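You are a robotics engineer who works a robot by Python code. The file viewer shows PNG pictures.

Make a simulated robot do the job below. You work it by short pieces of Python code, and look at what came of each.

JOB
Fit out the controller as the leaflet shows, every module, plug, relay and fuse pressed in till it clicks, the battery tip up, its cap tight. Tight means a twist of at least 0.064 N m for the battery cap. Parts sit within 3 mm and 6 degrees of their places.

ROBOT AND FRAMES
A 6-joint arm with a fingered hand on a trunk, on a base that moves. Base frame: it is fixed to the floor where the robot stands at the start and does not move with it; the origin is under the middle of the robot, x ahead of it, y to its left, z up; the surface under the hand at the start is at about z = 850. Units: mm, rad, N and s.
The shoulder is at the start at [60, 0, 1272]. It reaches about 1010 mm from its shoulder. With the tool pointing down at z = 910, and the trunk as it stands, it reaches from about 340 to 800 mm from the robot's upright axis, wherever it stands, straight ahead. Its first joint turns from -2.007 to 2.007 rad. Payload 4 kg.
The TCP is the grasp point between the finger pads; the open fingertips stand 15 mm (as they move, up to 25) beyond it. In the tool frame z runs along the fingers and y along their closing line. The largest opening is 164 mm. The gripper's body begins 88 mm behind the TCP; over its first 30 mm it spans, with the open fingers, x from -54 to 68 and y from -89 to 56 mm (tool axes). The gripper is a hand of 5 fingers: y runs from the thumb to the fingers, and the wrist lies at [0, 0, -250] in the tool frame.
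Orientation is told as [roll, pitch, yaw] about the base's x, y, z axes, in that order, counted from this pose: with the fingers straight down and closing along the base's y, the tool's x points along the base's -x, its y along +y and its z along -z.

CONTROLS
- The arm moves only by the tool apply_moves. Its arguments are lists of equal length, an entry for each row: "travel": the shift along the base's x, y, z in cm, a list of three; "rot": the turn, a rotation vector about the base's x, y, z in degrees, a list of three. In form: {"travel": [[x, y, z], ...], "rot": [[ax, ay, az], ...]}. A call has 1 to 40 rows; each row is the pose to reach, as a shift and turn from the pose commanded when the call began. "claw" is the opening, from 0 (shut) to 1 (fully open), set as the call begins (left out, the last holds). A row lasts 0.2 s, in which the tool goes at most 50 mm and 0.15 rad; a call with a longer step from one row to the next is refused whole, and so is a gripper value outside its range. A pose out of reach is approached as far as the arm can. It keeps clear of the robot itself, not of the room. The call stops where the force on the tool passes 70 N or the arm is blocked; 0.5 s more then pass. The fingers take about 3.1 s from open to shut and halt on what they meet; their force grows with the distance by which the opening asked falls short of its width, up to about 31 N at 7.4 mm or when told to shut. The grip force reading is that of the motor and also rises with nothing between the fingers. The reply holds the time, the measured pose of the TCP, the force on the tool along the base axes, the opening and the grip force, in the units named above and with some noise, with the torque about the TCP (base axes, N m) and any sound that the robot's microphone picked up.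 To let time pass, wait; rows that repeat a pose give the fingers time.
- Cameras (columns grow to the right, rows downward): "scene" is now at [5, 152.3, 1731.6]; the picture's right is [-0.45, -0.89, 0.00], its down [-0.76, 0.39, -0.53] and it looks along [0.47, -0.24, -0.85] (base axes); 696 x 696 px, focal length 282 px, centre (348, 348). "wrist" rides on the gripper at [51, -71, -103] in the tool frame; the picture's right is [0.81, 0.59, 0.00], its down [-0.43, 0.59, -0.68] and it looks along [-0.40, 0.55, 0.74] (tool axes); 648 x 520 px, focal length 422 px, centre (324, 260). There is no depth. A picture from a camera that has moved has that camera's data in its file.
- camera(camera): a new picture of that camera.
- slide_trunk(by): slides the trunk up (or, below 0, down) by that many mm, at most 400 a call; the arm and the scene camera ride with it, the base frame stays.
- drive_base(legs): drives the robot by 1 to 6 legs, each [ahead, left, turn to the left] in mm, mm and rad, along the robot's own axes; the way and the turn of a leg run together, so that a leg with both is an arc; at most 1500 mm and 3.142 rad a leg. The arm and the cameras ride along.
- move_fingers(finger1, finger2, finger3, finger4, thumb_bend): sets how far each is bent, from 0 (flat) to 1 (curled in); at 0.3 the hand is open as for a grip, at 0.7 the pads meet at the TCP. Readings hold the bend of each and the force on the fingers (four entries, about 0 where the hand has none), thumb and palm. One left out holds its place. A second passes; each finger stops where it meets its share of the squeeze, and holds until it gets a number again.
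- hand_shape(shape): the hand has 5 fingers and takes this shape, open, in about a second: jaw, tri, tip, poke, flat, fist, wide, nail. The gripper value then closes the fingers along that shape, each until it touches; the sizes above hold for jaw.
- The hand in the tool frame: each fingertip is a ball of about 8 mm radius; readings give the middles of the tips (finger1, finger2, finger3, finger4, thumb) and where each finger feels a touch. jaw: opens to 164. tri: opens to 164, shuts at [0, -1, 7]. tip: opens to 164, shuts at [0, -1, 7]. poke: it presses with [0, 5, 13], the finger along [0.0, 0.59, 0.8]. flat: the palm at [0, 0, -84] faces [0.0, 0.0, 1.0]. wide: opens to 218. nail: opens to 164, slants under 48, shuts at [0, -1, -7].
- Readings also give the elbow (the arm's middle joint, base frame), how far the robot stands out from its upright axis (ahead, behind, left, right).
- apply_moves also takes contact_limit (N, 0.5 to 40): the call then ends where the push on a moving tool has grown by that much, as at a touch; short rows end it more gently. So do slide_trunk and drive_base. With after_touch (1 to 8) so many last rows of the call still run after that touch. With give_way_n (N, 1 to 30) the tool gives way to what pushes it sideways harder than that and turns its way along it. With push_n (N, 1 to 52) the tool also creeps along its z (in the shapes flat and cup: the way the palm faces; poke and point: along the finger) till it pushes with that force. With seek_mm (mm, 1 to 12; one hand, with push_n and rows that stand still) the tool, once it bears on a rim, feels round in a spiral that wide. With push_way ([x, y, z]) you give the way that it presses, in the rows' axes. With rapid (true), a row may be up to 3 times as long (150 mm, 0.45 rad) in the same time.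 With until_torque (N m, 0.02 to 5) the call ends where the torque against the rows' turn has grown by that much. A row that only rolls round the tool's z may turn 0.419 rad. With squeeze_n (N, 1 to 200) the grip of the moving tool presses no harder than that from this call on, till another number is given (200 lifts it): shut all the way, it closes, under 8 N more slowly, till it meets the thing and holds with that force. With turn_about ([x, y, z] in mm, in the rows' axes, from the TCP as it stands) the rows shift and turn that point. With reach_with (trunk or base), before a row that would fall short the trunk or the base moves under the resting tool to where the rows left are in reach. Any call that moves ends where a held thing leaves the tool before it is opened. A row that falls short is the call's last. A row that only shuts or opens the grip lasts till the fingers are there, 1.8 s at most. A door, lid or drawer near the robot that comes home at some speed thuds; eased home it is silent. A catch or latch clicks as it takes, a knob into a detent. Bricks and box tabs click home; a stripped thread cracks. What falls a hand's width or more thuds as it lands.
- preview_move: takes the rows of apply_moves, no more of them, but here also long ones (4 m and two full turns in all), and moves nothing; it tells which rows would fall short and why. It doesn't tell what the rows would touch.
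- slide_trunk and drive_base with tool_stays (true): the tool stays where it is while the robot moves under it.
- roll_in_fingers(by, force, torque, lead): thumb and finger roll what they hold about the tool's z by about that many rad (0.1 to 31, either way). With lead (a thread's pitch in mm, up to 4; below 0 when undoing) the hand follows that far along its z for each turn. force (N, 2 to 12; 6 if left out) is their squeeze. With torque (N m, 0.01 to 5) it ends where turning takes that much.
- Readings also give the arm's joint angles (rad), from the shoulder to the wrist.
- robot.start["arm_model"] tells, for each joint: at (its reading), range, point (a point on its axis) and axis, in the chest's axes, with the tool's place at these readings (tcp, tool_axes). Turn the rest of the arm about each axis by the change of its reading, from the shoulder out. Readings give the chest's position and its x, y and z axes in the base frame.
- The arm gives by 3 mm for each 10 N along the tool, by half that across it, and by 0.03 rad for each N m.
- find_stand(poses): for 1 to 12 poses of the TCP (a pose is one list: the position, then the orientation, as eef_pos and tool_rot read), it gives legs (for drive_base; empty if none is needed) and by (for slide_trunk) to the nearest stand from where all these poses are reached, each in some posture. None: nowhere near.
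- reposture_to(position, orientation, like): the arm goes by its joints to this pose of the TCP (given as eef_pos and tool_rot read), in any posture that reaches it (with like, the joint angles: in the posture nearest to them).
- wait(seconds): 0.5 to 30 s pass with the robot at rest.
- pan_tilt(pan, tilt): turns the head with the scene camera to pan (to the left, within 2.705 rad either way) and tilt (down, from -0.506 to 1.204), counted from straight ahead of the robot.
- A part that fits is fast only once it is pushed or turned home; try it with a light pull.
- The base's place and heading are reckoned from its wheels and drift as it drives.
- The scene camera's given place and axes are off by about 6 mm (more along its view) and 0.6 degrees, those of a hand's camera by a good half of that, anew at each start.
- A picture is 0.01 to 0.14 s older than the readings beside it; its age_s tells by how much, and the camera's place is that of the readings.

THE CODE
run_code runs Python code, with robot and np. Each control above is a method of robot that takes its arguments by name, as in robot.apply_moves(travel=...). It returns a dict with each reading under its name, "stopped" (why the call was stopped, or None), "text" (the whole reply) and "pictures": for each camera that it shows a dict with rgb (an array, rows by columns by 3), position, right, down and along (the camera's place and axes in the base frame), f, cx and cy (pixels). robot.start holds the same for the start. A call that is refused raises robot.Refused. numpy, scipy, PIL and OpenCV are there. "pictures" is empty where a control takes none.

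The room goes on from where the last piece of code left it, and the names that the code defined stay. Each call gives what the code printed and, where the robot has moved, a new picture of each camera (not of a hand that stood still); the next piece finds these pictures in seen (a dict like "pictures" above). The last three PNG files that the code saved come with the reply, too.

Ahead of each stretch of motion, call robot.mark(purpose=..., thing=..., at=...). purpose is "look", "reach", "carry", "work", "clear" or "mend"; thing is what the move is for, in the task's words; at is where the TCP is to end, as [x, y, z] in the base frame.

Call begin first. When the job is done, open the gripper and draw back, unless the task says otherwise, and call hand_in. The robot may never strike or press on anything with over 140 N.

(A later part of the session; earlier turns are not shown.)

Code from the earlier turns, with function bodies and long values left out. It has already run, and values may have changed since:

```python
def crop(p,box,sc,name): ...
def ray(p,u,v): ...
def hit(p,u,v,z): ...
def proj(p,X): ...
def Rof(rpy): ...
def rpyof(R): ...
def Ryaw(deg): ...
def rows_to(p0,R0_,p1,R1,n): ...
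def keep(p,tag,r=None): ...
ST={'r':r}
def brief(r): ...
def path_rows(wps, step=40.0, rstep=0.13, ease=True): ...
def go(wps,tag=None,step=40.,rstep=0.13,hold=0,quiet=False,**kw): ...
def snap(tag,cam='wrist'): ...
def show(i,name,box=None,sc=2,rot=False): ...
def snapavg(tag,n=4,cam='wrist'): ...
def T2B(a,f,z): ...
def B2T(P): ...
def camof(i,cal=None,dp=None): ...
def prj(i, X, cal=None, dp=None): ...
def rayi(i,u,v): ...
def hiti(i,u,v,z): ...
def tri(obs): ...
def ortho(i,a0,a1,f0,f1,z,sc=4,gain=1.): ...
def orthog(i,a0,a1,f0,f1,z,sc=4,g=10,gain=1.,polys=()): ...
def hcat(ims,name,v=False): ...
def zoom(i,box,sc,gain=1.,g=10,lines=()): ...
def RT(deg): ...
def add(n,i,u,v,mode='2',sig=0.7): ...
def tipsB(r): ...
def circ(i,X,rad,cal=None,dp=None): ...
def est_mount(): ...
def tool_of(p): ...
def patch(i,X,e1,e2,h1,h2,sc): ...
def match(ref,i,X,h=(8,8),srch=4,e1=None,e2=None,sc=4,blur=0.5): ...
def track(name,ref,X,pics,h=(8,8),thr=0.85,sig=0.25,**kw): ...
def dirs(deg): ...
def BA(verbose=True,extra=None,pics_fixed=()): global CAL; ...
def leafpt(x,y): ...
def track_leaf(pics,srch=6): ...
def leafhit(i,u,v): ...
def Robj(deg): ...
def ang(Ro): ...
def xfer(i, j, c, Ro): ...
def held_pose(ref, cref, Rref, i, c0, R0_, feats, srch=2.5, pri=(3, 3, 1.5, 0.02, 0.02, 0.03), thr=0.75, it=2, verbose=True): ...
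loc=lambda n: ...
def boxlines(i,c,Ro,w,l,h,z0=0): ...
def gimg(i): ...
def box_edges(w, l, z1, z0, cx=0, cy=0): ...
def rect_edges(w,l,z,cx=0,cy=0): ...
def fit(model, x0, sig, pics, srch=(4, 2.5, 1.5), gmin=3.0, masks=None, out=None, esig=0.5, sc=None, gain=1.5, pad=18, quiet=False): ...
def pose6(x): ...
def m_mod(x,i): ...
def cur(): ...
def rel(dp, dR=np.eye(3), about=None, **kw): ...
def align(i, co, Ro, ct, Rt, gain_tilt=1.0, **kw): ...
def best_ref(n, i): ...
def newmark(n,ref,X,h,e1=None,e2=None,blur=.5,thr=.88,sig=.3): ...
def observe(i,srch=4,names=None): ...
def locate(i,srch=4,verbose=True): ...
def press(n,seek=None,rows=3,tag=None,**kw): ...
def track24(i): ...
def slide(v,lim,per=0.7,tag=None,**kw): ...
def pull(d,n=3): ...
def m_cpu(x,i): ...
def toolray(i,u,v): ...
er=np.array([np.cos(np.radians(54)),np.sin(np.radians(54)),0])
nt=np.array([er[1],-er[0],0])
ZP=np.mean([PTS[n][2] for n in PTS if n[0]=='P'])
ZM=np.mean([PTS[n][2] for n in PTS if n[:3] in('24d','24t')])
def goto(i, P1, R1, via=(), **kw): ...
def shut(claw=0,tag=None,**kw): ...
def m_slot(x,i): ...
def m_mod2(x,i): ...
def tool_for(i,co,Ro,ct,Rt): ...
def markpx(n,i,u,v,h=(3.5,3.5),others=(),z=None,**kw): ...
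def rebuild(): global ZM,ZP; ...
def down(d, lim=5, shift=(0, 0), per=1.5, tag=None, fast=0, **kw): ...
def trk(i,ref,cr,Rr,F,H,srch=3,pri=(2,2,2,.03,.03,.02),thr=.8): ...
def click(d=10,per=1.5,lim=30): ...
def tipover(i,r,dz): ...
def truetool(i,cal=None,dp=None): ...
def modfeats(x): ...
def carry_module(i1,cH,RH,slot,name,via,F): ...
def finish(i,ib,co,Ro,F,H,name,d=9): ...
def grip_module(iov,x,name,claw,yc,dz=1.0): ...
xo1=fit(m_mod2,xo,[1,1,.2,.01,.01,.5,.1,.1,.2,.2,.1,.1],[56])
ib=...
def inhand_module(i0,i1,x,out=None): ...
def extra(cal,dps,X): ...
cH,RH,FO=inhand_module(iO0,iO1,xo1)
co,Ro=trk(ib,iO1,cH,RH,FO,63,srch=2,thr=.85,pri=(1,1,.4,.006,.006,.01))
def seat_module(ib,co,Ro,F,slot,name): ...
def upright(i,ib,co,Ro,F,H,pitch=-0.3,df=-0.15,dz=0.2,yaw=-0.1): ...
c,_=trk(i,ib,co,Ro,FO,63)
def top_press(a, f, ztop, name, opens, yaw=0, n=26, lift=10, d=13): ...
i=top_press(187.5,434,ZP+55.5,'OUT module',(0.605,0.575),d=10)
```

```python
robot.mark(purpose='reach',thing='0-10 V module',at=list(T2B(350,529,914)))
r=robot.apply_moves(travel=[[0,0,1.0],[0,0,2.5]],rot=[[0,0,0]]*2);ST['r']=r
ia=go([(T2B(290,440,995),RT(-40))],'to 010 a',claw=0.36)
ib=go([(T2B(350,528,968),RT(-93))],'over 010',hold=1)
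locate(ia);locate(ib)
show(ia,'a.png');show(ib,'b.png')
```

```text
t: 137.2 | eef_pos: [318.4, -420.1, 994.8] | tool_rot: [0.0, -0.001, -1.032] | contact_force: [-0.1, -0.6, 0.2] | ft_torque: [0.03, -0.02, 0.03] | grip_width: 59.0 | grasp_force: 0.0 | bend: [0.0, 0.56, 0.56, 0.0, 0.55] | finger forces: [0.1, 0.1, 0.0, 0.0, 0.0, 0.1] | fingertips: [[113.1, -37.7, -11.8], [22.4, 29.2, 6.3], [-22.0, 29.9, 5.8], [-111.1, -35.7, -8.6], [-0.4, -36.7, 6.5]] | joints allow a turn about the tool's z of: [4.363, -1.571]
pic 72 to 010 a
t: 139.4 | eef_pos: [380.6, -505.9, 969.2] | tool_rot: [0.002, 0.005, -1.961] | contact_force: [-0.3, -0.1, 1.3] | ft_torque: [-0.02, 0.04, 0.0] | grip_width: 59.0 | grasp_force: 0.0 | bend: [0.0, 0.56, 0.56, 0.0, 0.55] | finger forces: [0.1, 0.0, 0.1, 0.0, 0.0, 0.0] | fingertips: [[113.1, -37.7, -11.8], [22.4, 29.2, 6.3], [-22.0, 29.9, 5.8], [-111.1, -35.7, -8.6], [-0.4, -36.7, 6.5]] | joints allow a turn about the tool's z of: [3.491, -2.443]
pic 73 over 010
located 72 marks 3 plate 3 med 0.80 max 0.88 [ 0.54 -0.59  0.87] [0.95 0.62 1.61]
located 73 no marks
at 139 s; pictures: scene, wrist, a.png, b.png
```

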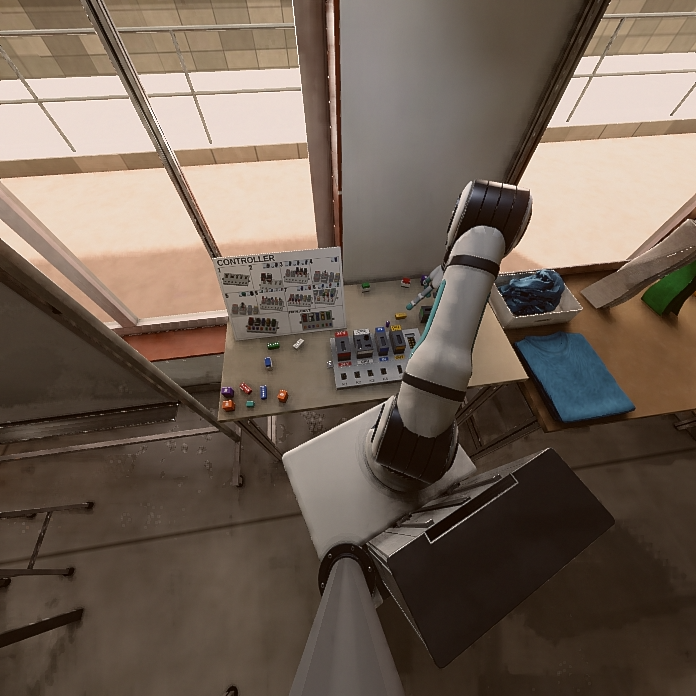

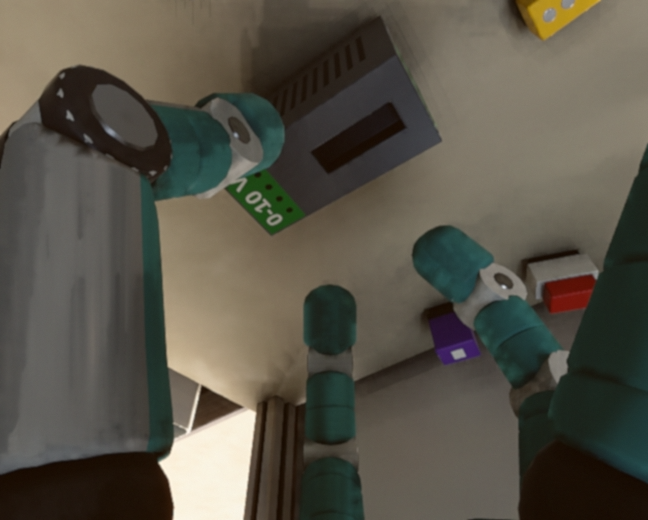

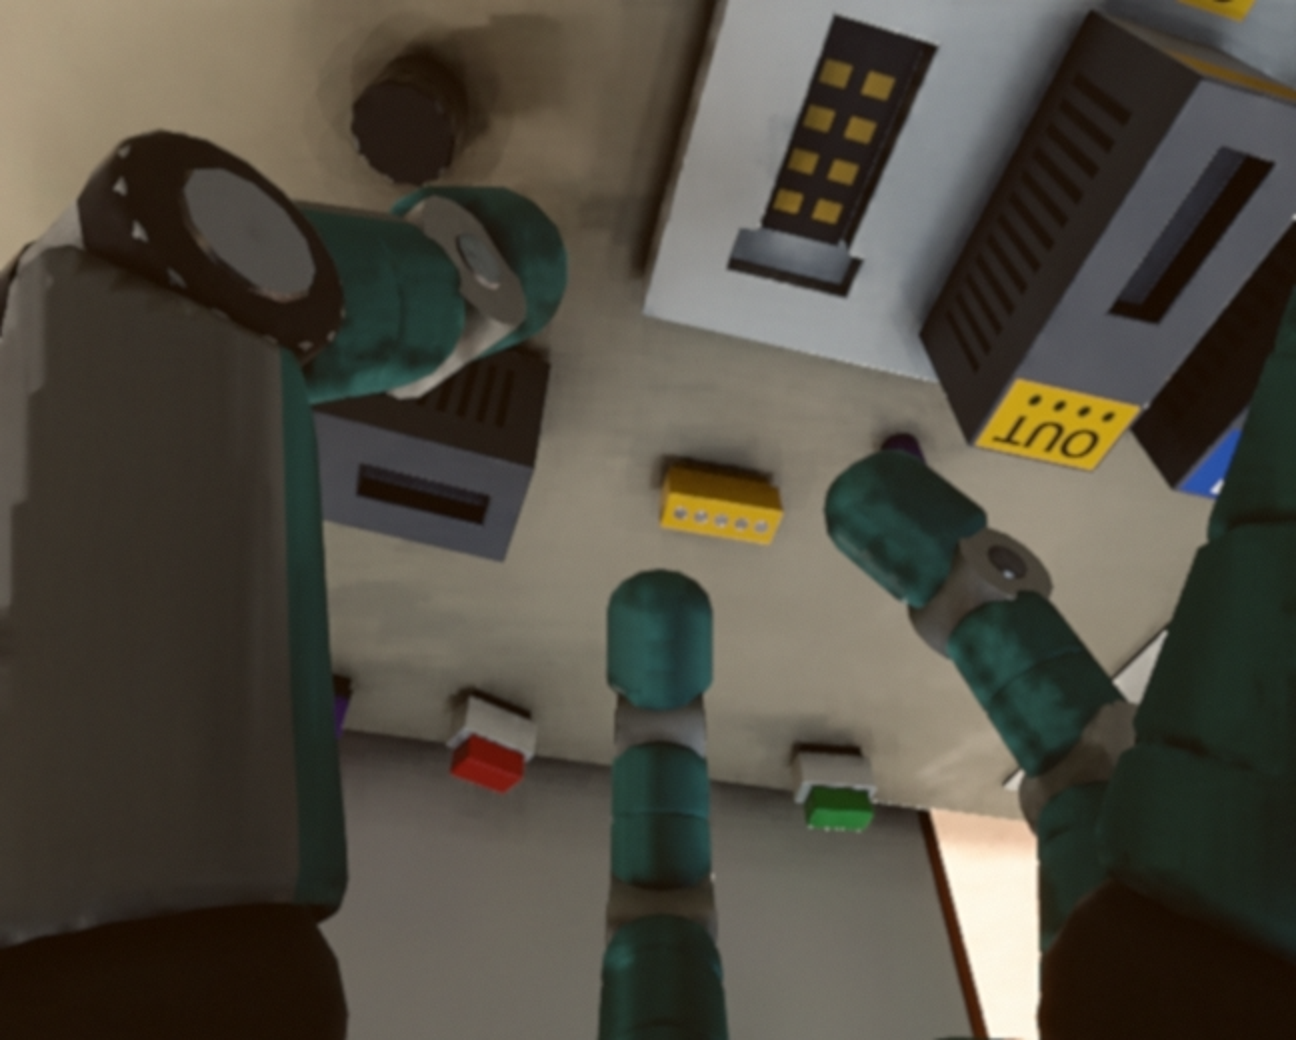

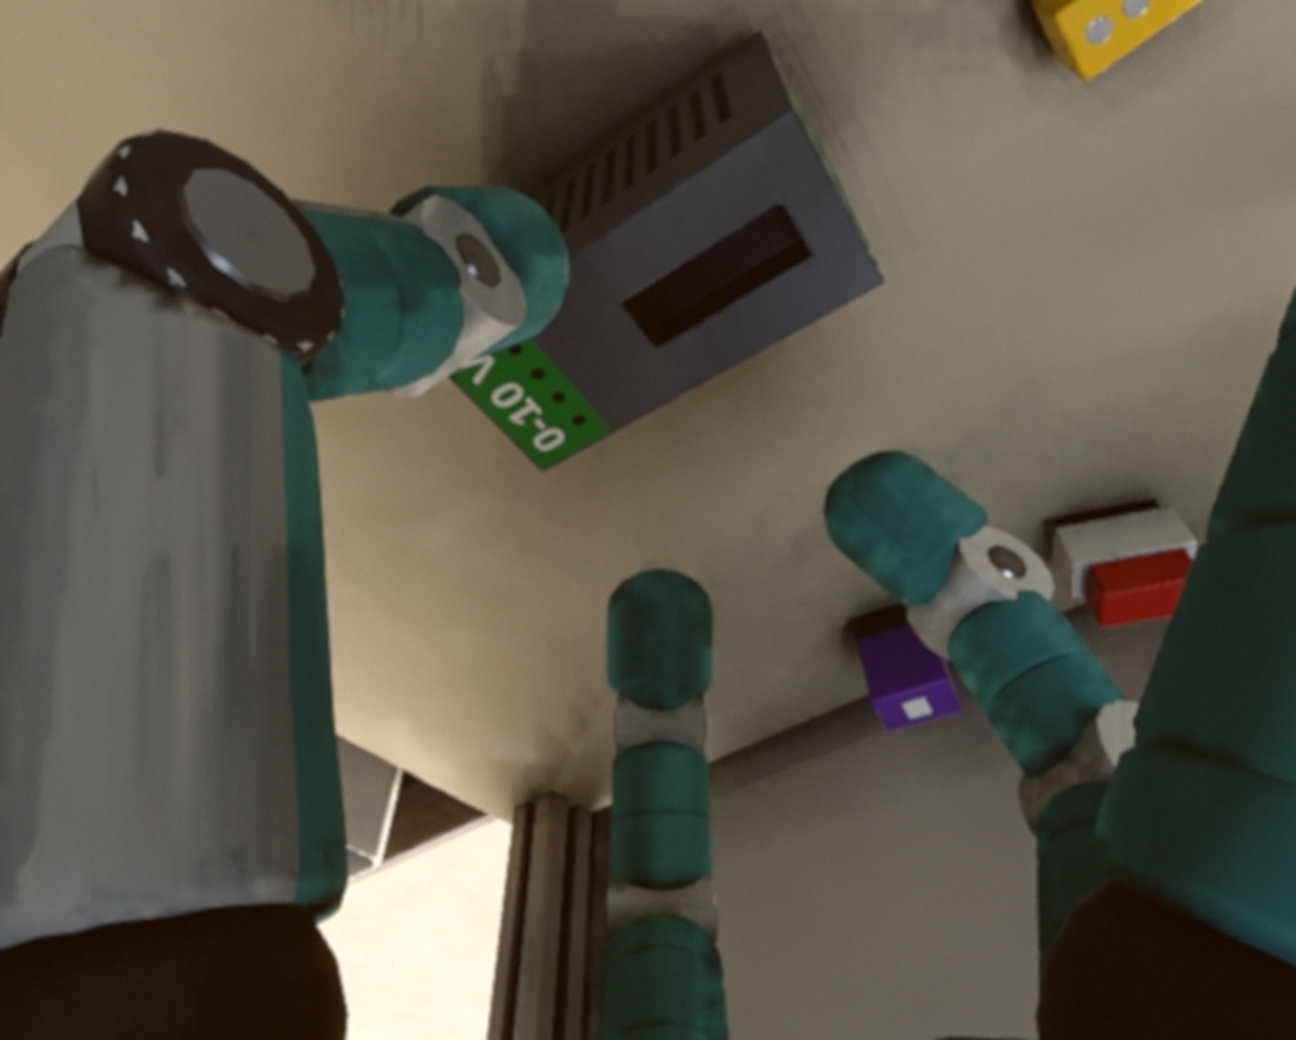

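```python
for u,v in[(544,472),(884,282),(792,110)]: print(B2T(hiti(73,u/2,v/2,ZM)),end=' ')
A=[B2T(hiti(73,u/2,v/2,ZM)) for u,v in[(544,472),(884,282),(792,110)]];cc=(A[0]+A[2])/2;d=A[0]-A[1];yy=np.degrees(np.arctan2(-d[0],d[1]));print(cc,yy,np.linalg.norm(A[1]-A[2]))
xg=fit(m_mod2,[cc[0],cc[1],ZM,0,0,yy,39.3,87.2,55.1,-15.8,12.3,36.3],[1,1,.5,.01,.01,.5,.5,.1,.2,.2,.1,.1],[73],srch=(6,4,2.5,1.5),out='c.png')
xs=fit(m_mod2,[187.5,422.5,ZP+55.5,0,0,0]+list(xo1[6:]),[1,1,2,.5,.5,.5,.1,.1,.2,.2,.1,.1],[72],srch=(5,3,1.5))
iG0,iG1=grip_module(73,xg,'0-10 V module',0.1,2.6,dz=1.5)
cH,RH,FG=inhand_module(iG0,iG1,xg,'c.png')
P,R=truetool(iG1)
if ST['r']['grasp_force']>25:
    ia,ib,co,Ro=carry_module(iG1,cH,RH,(248.5,422.5),'0-10 V module',lambda Pt,Rt:[(P+[0,0,50],R),(P+T2B(-15,-15,80),RT(-80)),(Pt+T2B(12,10,58),RT(-8))],FG)
    show(ia,'a.png');show(ib,'b.png')
```

```text
[398.12 543.66 913.11] [311.91 551.33 913.11] [308.7  512.43 913.11] [353.41 528.05 913.11] -95.08107202833428 39.03482238944301
fit [353.44 528.19 912.9   -0.     0.   -95.15  39.22  87.17  55.04 -15.77  12.37  36.34] sd [0.08 0.11 0.24 0.01 0.01 0.11 0.11 0.09 0.19 0.11 0.08 0.09] n 202 in 0.98
fit [187.81 422.25 927.13   0.08   0.83   0.25  35.18  87.28  55.34 -15.89  12.23  36.29] sd [0.24 0.11 0.35 0.14 0.14 0.11 0.09 0.09 0.19 0.13 0.08 0.09] n 239 in 0.89
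t: 140.7 | eef_pos: [385.3, -508.2, 913.6] | tool_rot: [-0.004, -0.001, -1.993] | contact_force: [0.8, -0.7, 0.4] | ft_torque: [0.03, 0.02, 0.0] | grip_width: 59.0 | grasp_force: 0.0 | bend: [0.0, 0.56, 0.56, 0.0, 0.55] | finger forces: [0.0, 0.1, 0.1, 0.0, 0.0, 0.0] | fingertips: [[113.1, -37.7, -11.8], [22.4, 29.2, 6.3], [-22.0, 29.9, 5.8], [-111.1, -35.7, -8.6], [-0.4, -36.7, 6.5]] | joints allow a turn about the tool's z of: [3.316, -2.443]
pic 74 0-10 V module down
located 74 no marks
t: 143.0 | eef_pos: [383.9, -509.0, 914.4] | tool_rot: [-0.002, -0.001, -1.993] | contact_force: [-0.2, 0.3, 0.1] | mean force: [0.19, 0.05, 0.31] | ft_torque: [-0.02, -0.03, 0.02] | grip_width: 41.4 | grasp_force: 30.7 | bend: [0.22, 0.61, 0.61, 0.25, 0.6] | finger forces: [0.0, 16.0, 15.4, 0.0, 31.4, 0.0] | fingertips: [[94.0, -31.3, 3.5], [14.2, 23.7, 5.8], [-15.2, 23.6, 6.4], [-90.3, -30.3, 5.2], [1.2, -26.1, 5.9]] | touch: [-, [14.5, 17.9, 6.3], [-15.0, 18.6, 6.1], -, [-0.7, -22.1, 6.1]] | joints allow a turn about the tool's z of: [3.316, -2.443]
t: 143.9 | eef_pos: [384.7, -509.5, 914.2] | tool_rot: [-0.004, -0.001, -1.993] | contact_force: [0.4, 0.3, 0.9] | mean force: [0.0, 0.2, 0.22] | ft_torque: [-0.01, -0.01, 0.01] | grip_width: 97.9 | grasp_force: 31.6 | bend: [0.01, 0.61, 0.61, 0.05, 0.6] | finger forces: [0.0, 16.7, 15.7, 0.0, 32.4, 0.0] | fingertips: [[111.7, -36.5, -10.5], [14.5, 23.2, 6.1], [-15.2, 23.6, 6.4], [-111.1, -36.3, -10.5], [0.6, -27.2, 6.4]] | touch: [-, [15.5, 18.9, 6.5], [-15.1, 18.2, 5.9], -, [-0.1, -21.4, 6.0]]
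pic 75 0-10 V module held
located 75 no marks
fit [353.02 529.27 912.48  -0.04   0.01 -94.9   39.22  87.13  54.91 -15.78  12.41  36.42] sd [0.06 0.09 0.14 0.08 0.07 0.08 0.07 0.09 0.18 0.09 0.07 0.09] n 322 in 0.91
in hand [-0.62 -2.21 -0.11] [ -0.26   0.22 -94.61]
t: 147.9 | eef_pos: [315.7, -370.5, 997.1] | tool_rot: [-0.005, -0.004, -0.342] | contact_force: [0.2, 0.6, -1.9] | ft_torque: [0.04, -0.01, 0.02] | grip_width: 98.4 | grasp_force: 31.6 | bend: [0.0, 0.61, 0.61, 0.05, 0.6] | finger forces: [0.0, 16.6, 15.7, 0.1, 32.4, 0.0] | fingertips: [[111.7, -35.4, -10.5], [14.5, 22.5, 6.1], [-13.8, 22.8, 5.2], [-111.1, -36.3, -10.5], [0.6, -27.2, 6.4]] | touch: [-, [15.0, 17.3, 5.7], [-14.3, 17.8, 4.9], -, [-0.2, -22.0, 5.4]] | joints allow a turn about the tool's z of: [4.887, -0.873]
pic 76 0-10 V module high
located 76 marks 45 plate 27 med 0.17 max 0.49 [-0.62  0.41 -0.47] [-0.76 -1.17 -0.26]
t: 149.3 | eef_pos: [317.1, -370.8, 946.3] | tool_rot: [-0.005, -0.004, -0.342] | contact_force: [0.3, -0.1, -1.1] | ft_torque: [0.04, -0.03, 0.02] | grip_width: 98.4 | grasp_force: 32.5 | bend: [0.0, 0.61, 0.61, 0.05, 0.6] | finger forces: [0.1, 16.6, 15.8, 0.0, 32.4, 0.1] | fingertips: [[111.7, -35.4, -10.5], [14.5, 22.5, 6.1], [-13.8, 22.8, 5.2], [-111.1, -36.3, -10.5], [0.6, -27.2, 6.4]] | touch: [-, [13.8, 18.1, 5.6], [-15.0, 17.8, 5.0], -, [-0.5, -22.4, 5.8]] | joints allow a turn about the tool's z of: [4.887, -1.047]
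pic 77 0-10 V module low
located 77 marks 23 plate 16 med 0.17 max 7.79 [-0.29  0.85 -0.2 ] [-0.94 -1.4  -0.71]
rigid [248.54 422.65 946.38] [-0.05  0.06 -0.21] [248.47 422.59 883.38]
77 top [248.42 422.84 946.23] ang [-0.25 -0.01 -0.18] foot [248.43 422.56 883.23] F [-0.    0.32 -1.1 ]
at 149 s; pictures: scene, wrist, c.png, a.png, b.png
```

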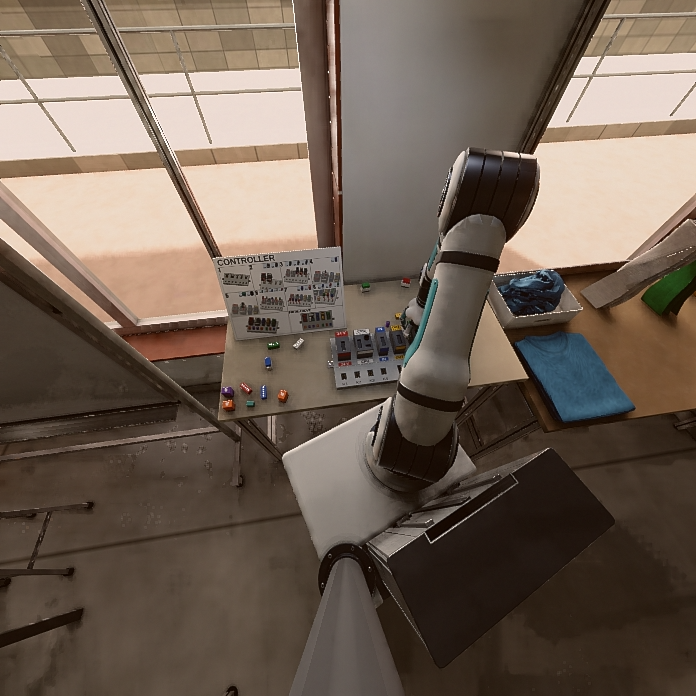

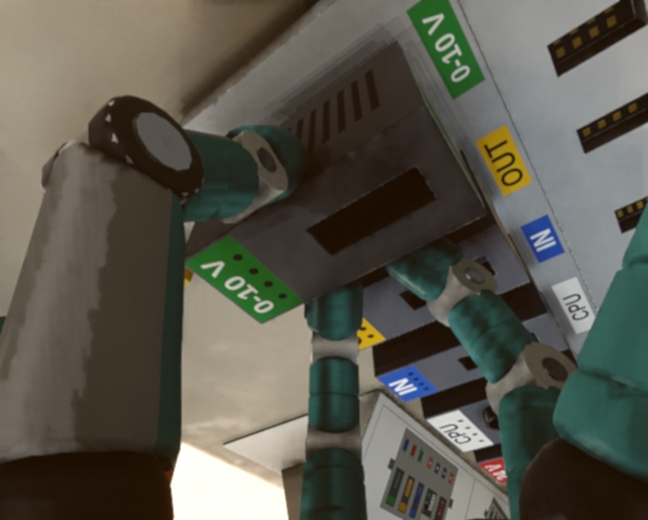

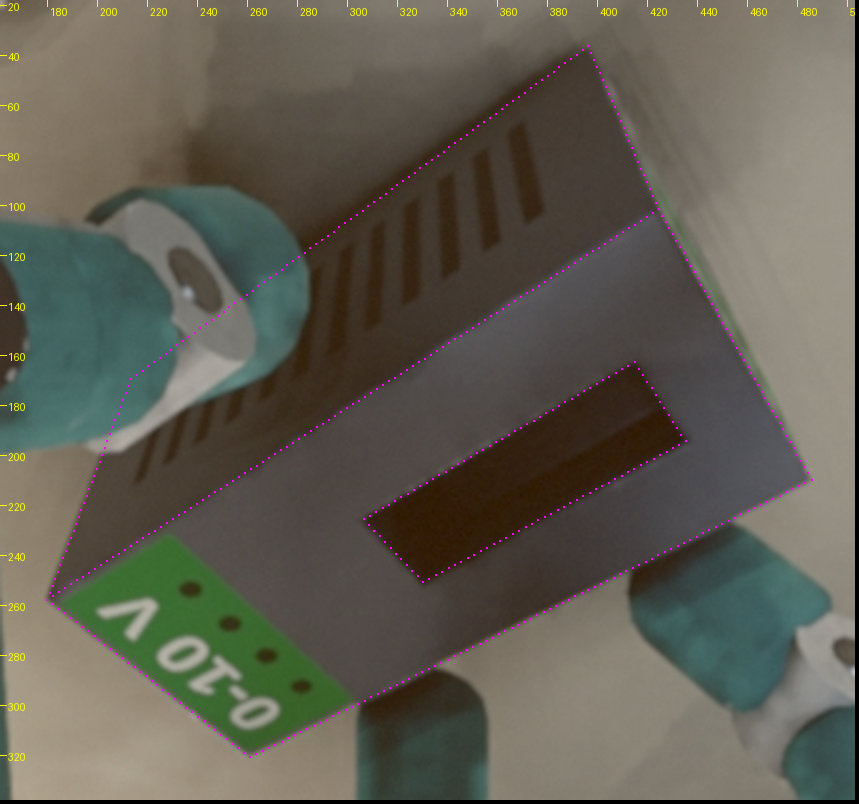

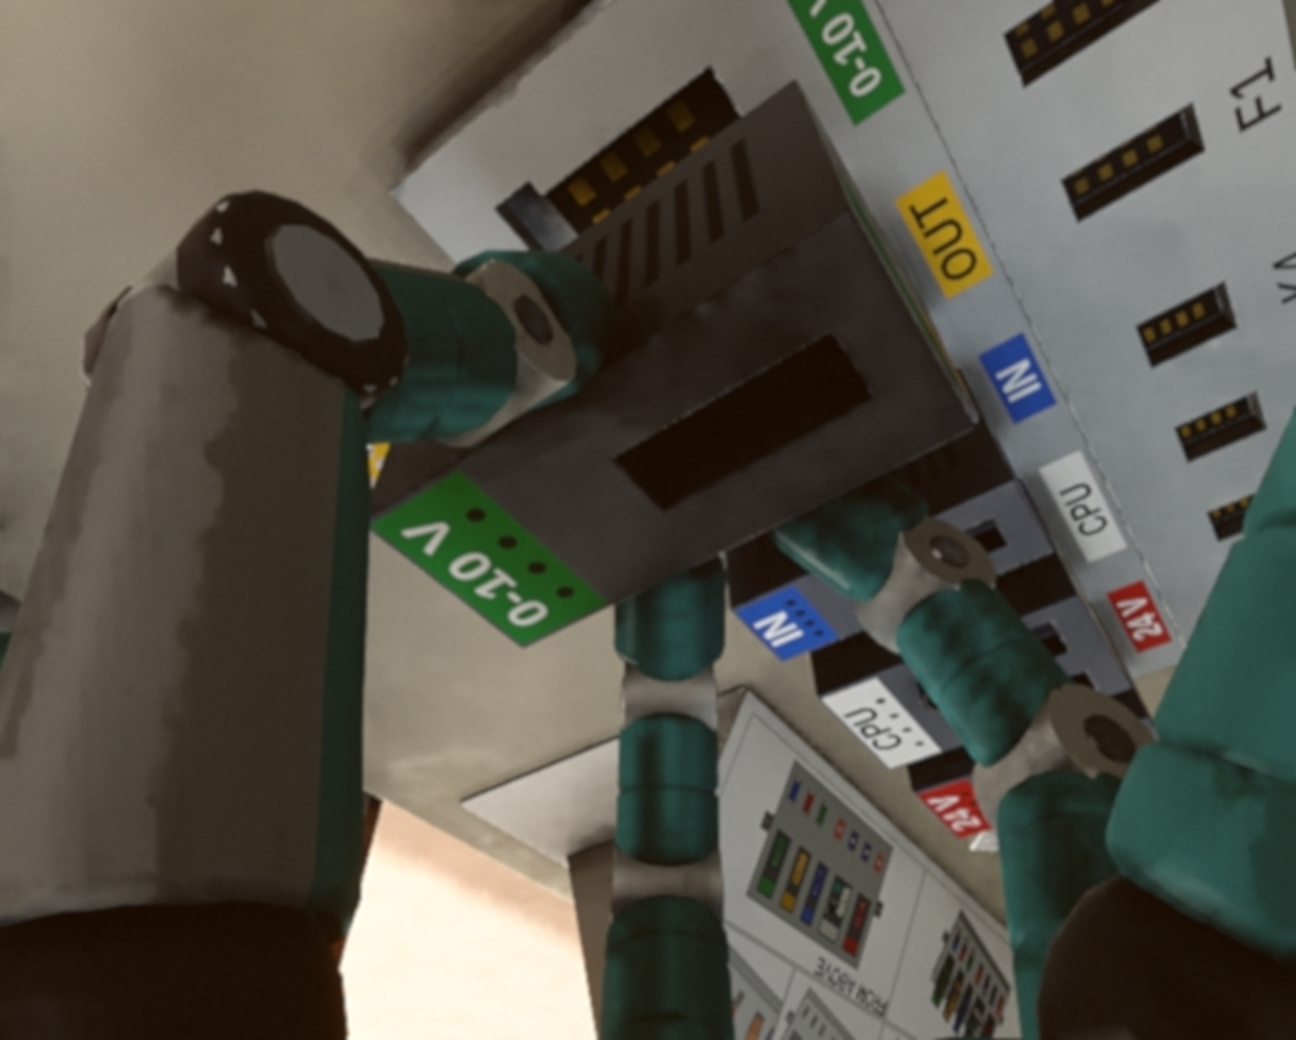

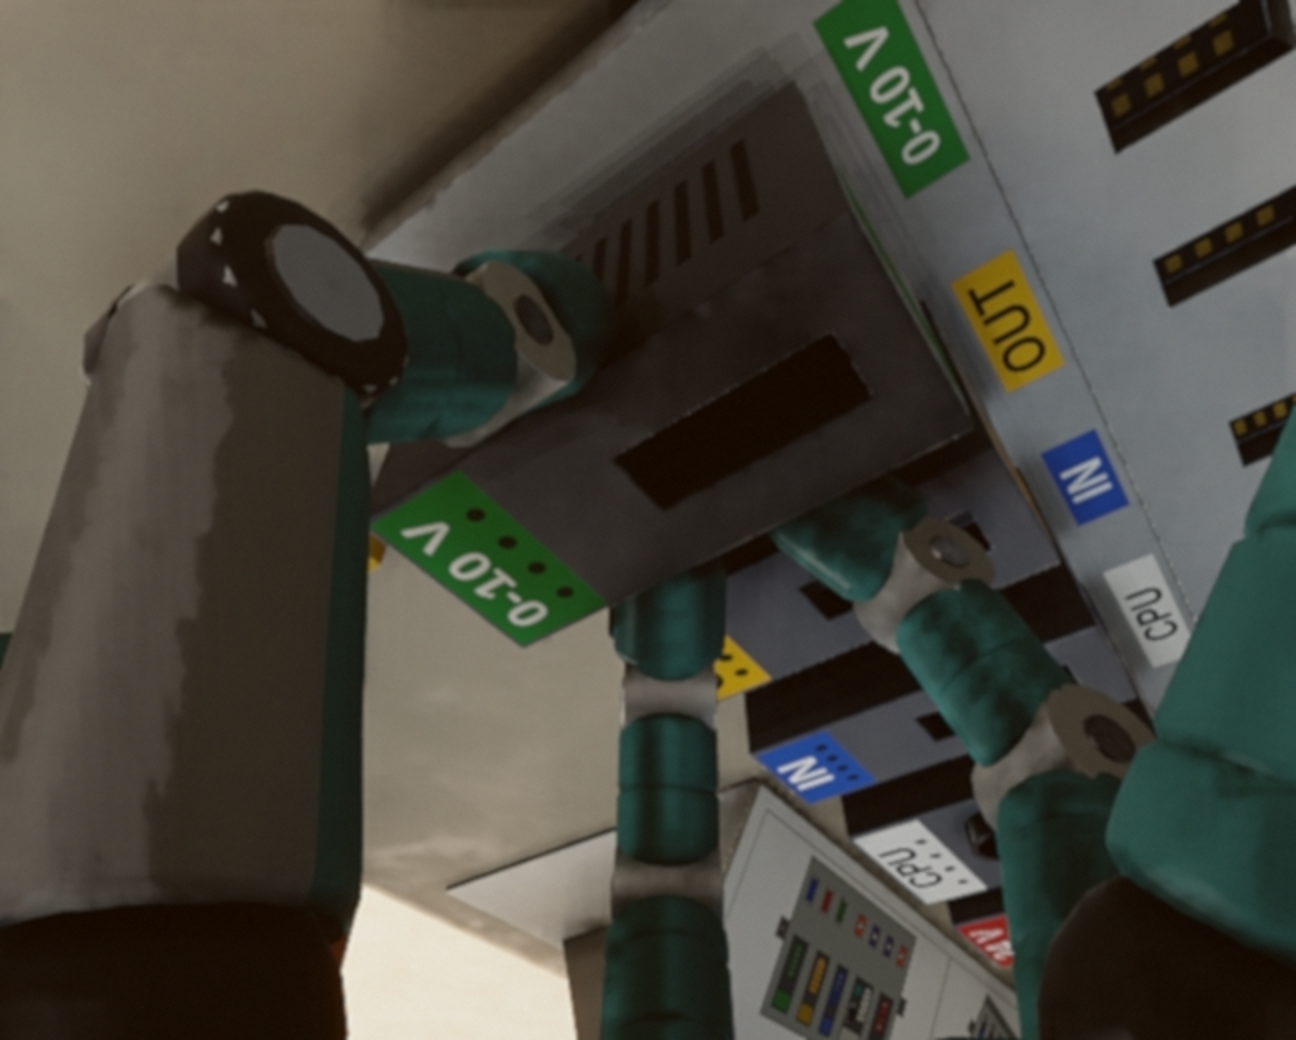

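```python
robot.mark(purpose='work',thing='0-10 V module',at=list(T2B(246,422,928)))
i=down(co[2]-ZP-55.5,12,(0.05,-0.55),fast=9,tag='010 in');c,Rr=trk(i,ib,co,Ro,FG,63)
```

```text
t: 151.6 | eef_pos: [316.7, -371.1, 927.3] | tool_rot: [-0.005, -0.004, -0.342] | contact_force: [-0.6, 0.3, -2.3] | ft_torque: [-0.03, 0.0, 0.01] | grip_width: 98.4 | grasp_force: 32.7 | bend: [0.0, 0.61, 0.61, 0.05, 0.6] | finger forces: [0.0, 16.6, 15.8, 0.0, 32.5, 0.0] | fingertips: [[111.7, -35.4, -10.5], [14.5, 22.5, 6.1], [-13.8, 22.8, 5.2], [-111.1, -36.3, -10.5], [0.6, -27.2, 6.4]] | touch: [-, [14.4, 17.8, 5.9], [-13.2, 18.4, 4.7], -, [-0.7, -22.1, 6.1]] | joints allow a turn about the tool's z of: [4.887, -1.047]
pic 78 010 in
78 top [248.3  422.67 927.65] ang [-0.12  0.17 -0.27] foot [248.12 422.54 864.65] F [-0.08 -0.67 -2.3 ]
at 152 s; pictures: scene, wrist
```

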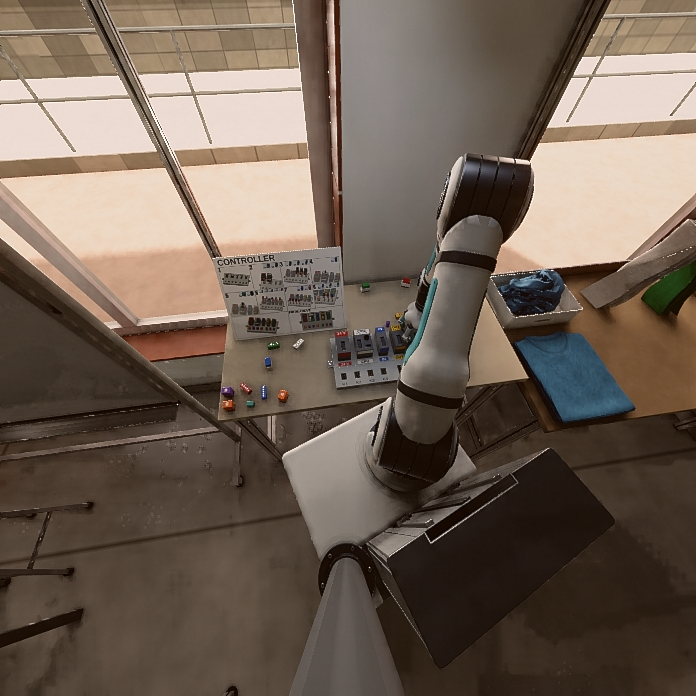

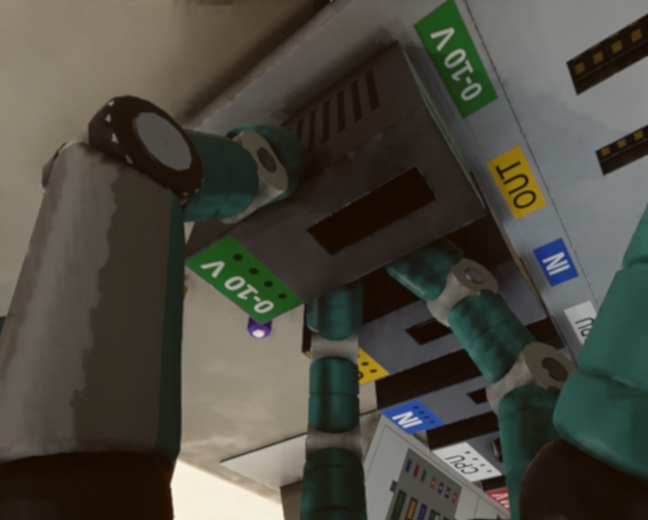

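```python
finish(i,ib,co,Ro,FG,63,'0-10 V module',d=8.5)
```

```text
t: 153.0 | eef_pos: [317.2, -370.9, 926.9] | tool_rot: [0.004, -0.003, -0.344] | contact_force: [-1.4, 0.5, 14.8] | ft_torque: [0.38, 0.07, 0.02] | grip_width: 98.4 | grasp_force: 41.1 | bend: [0.0, 0.61, 0.61, 0.05, 0.6] | finger forces: [0.1, 29.6, 19.5, 0.1, 33.3, 0.0] | fingertips: [[111.7, -35.4, -10.5], [14.5, 22.5, 6.1], [-13.8, 22.8, 5.2], [-111.1, -36.3, -10.5], [0.6, -27.2, 6.4]] | touch: [-, [13.7, 18.3, 5.8], [-14.3, 18.1, 4.0], -, [-0.3, -21.7, 6.8]] | joints allow a turn about the tool's z of: [4.887, -1.047] | heard: snap
t: 154.1 | eef_pos: [317.3, -370.8, 927.4] | tool_rot: [-0.001, -0.005, -0.344] | contact_force: [-0.8, -1.2, -3.2] | mean force: [-0.85, 0.33, -2.8] | ft_torque: [0.07, 0.02, 0.02] | grip_width: 98.4 | grasp_force: 35.6 | bend: [0.0, 0.61, 0.61, 0.05, 0.6] | finger forces: [0.0, 22.1, 16.9, 0.1, 32.1, 0.0] | fingertips: [[111.7, -35.4, -10.5], [14.5, 22.5, 6.1], [-13.8, 22.8, 5.2], [-111.1, -36.3, -10.5], [0.6, -27.2, 6.4]] | touch: [-, [14.0, 17.9, 6.7], [-13.6, 18.5, 4.6], -, [-0.1, -21.4, 5.2]] | joints allow a turn about the tool's z of: [4.887, -1.047]
pic 79 0-10 V module seated
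79 top [248.27 422.79 926.6 ] ang [-0.16  0.04 -0.14] foot [248.23 422.61 863.6 ] F [ 1.4  -0.36 -3.2 ]
at 154 s; pictures: scene, wrist
```

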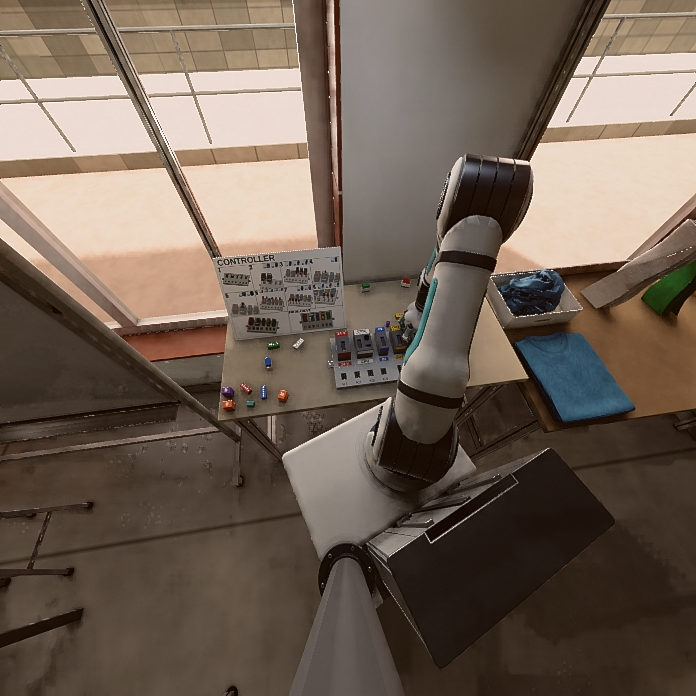

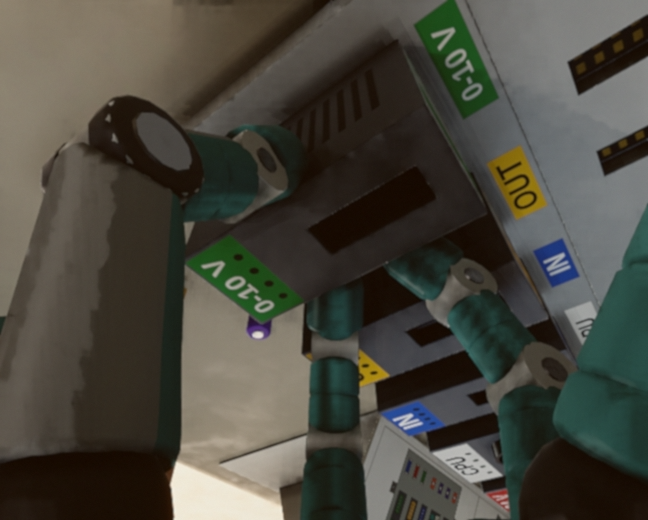

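```python
for i,tip,pts in((71,11.5,[(427,263),(508,354)]),(78,26.8,[(475,275),(556,372)]),(73,36.8,[(503,281)])):
    for u,v in pts:
        o,d=toolray(i,u,v);X=o+d*(9.5-o@nt)/(d@nt);print('f2 joint',i,tip,round(X@er,1),round(X[2],1))
for i,tip,pts in((71,11.3,[(305,199),(232,196)]),(78,27,[(266,158),(162,141)]),(73,36.7,[(238,130),(124,116)])):
    for u,v in pts:
        o,d=toolray(i,u,v);X=o+d*(10-o[0])/d[0];print('thumb joint',i,tip,X)
locate(54);locate(78)
Xb,e=tri([(54,99.3,163.3),(78,259,332),(4,648-509/2,520-866/2),(1,246.5,115.5)]);print('battery tip',B2T(Xb),e)
hcat([zoom(54,(70,110,150,190),8,gain=1.3),zoom(78,(235,305,285,355),10,gain=1.3),zoom(1,(228,85,268,130),10,gain=1.3)],'a.png')
hcat([zoom(27,(270,95,355,180),7,gain=2.2),zoom(28,(235,170,335,275),6,gain=2.4)],'b.png')
hcat([zoom(55,(420,175,490,240),8,gain=2.2),zoom(72,(160,10,250,100),7,gain=2.2)],'c.png')
```

```text
f2 joint 71 11.5 25.7 -10.6
f2 joint 71 11.5 42.5 -38.2
f2 joint 78 26.8 41.5 -10.6
f2 joint 78 26.8 55.6 -40.7
f2 joint 73 36.8 51.3 -10.1
thumb joint 71 11.3 [ 10.   -25.51 -15.47]
thumb joint 71 11.3 [ 10.   -45.15 -37.76]
thumb joint 78 27 [ 10.   -39.47 -16.21]
thumb joint 78 27 [ 10.   -59.55 -40.33]
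thumb joint 73 36.7 [ 10.   -48.06 -17.15]
thumb joint 73 36.7 [ 10.   -65.49 -42.38]
located 54 marks 25 plate 16 med 0.07 max 0.59 [ 1.33  0.32 -0.54] [ 0.75 -0.36  0.66]
located 78 marks 16 plate 12 med 0.22 max 4.85 [-0.24  0.3  -0.51] [-1.34  0.44  0.46]
battery tip [179.22 521.75 875.36] [array([1.6, 0.5]), array([-0.5,  0.5]), array([-0.8, -0.2]), array([0., 0.])]
at 154 s; pictures: a.png, b.png, c.png
```

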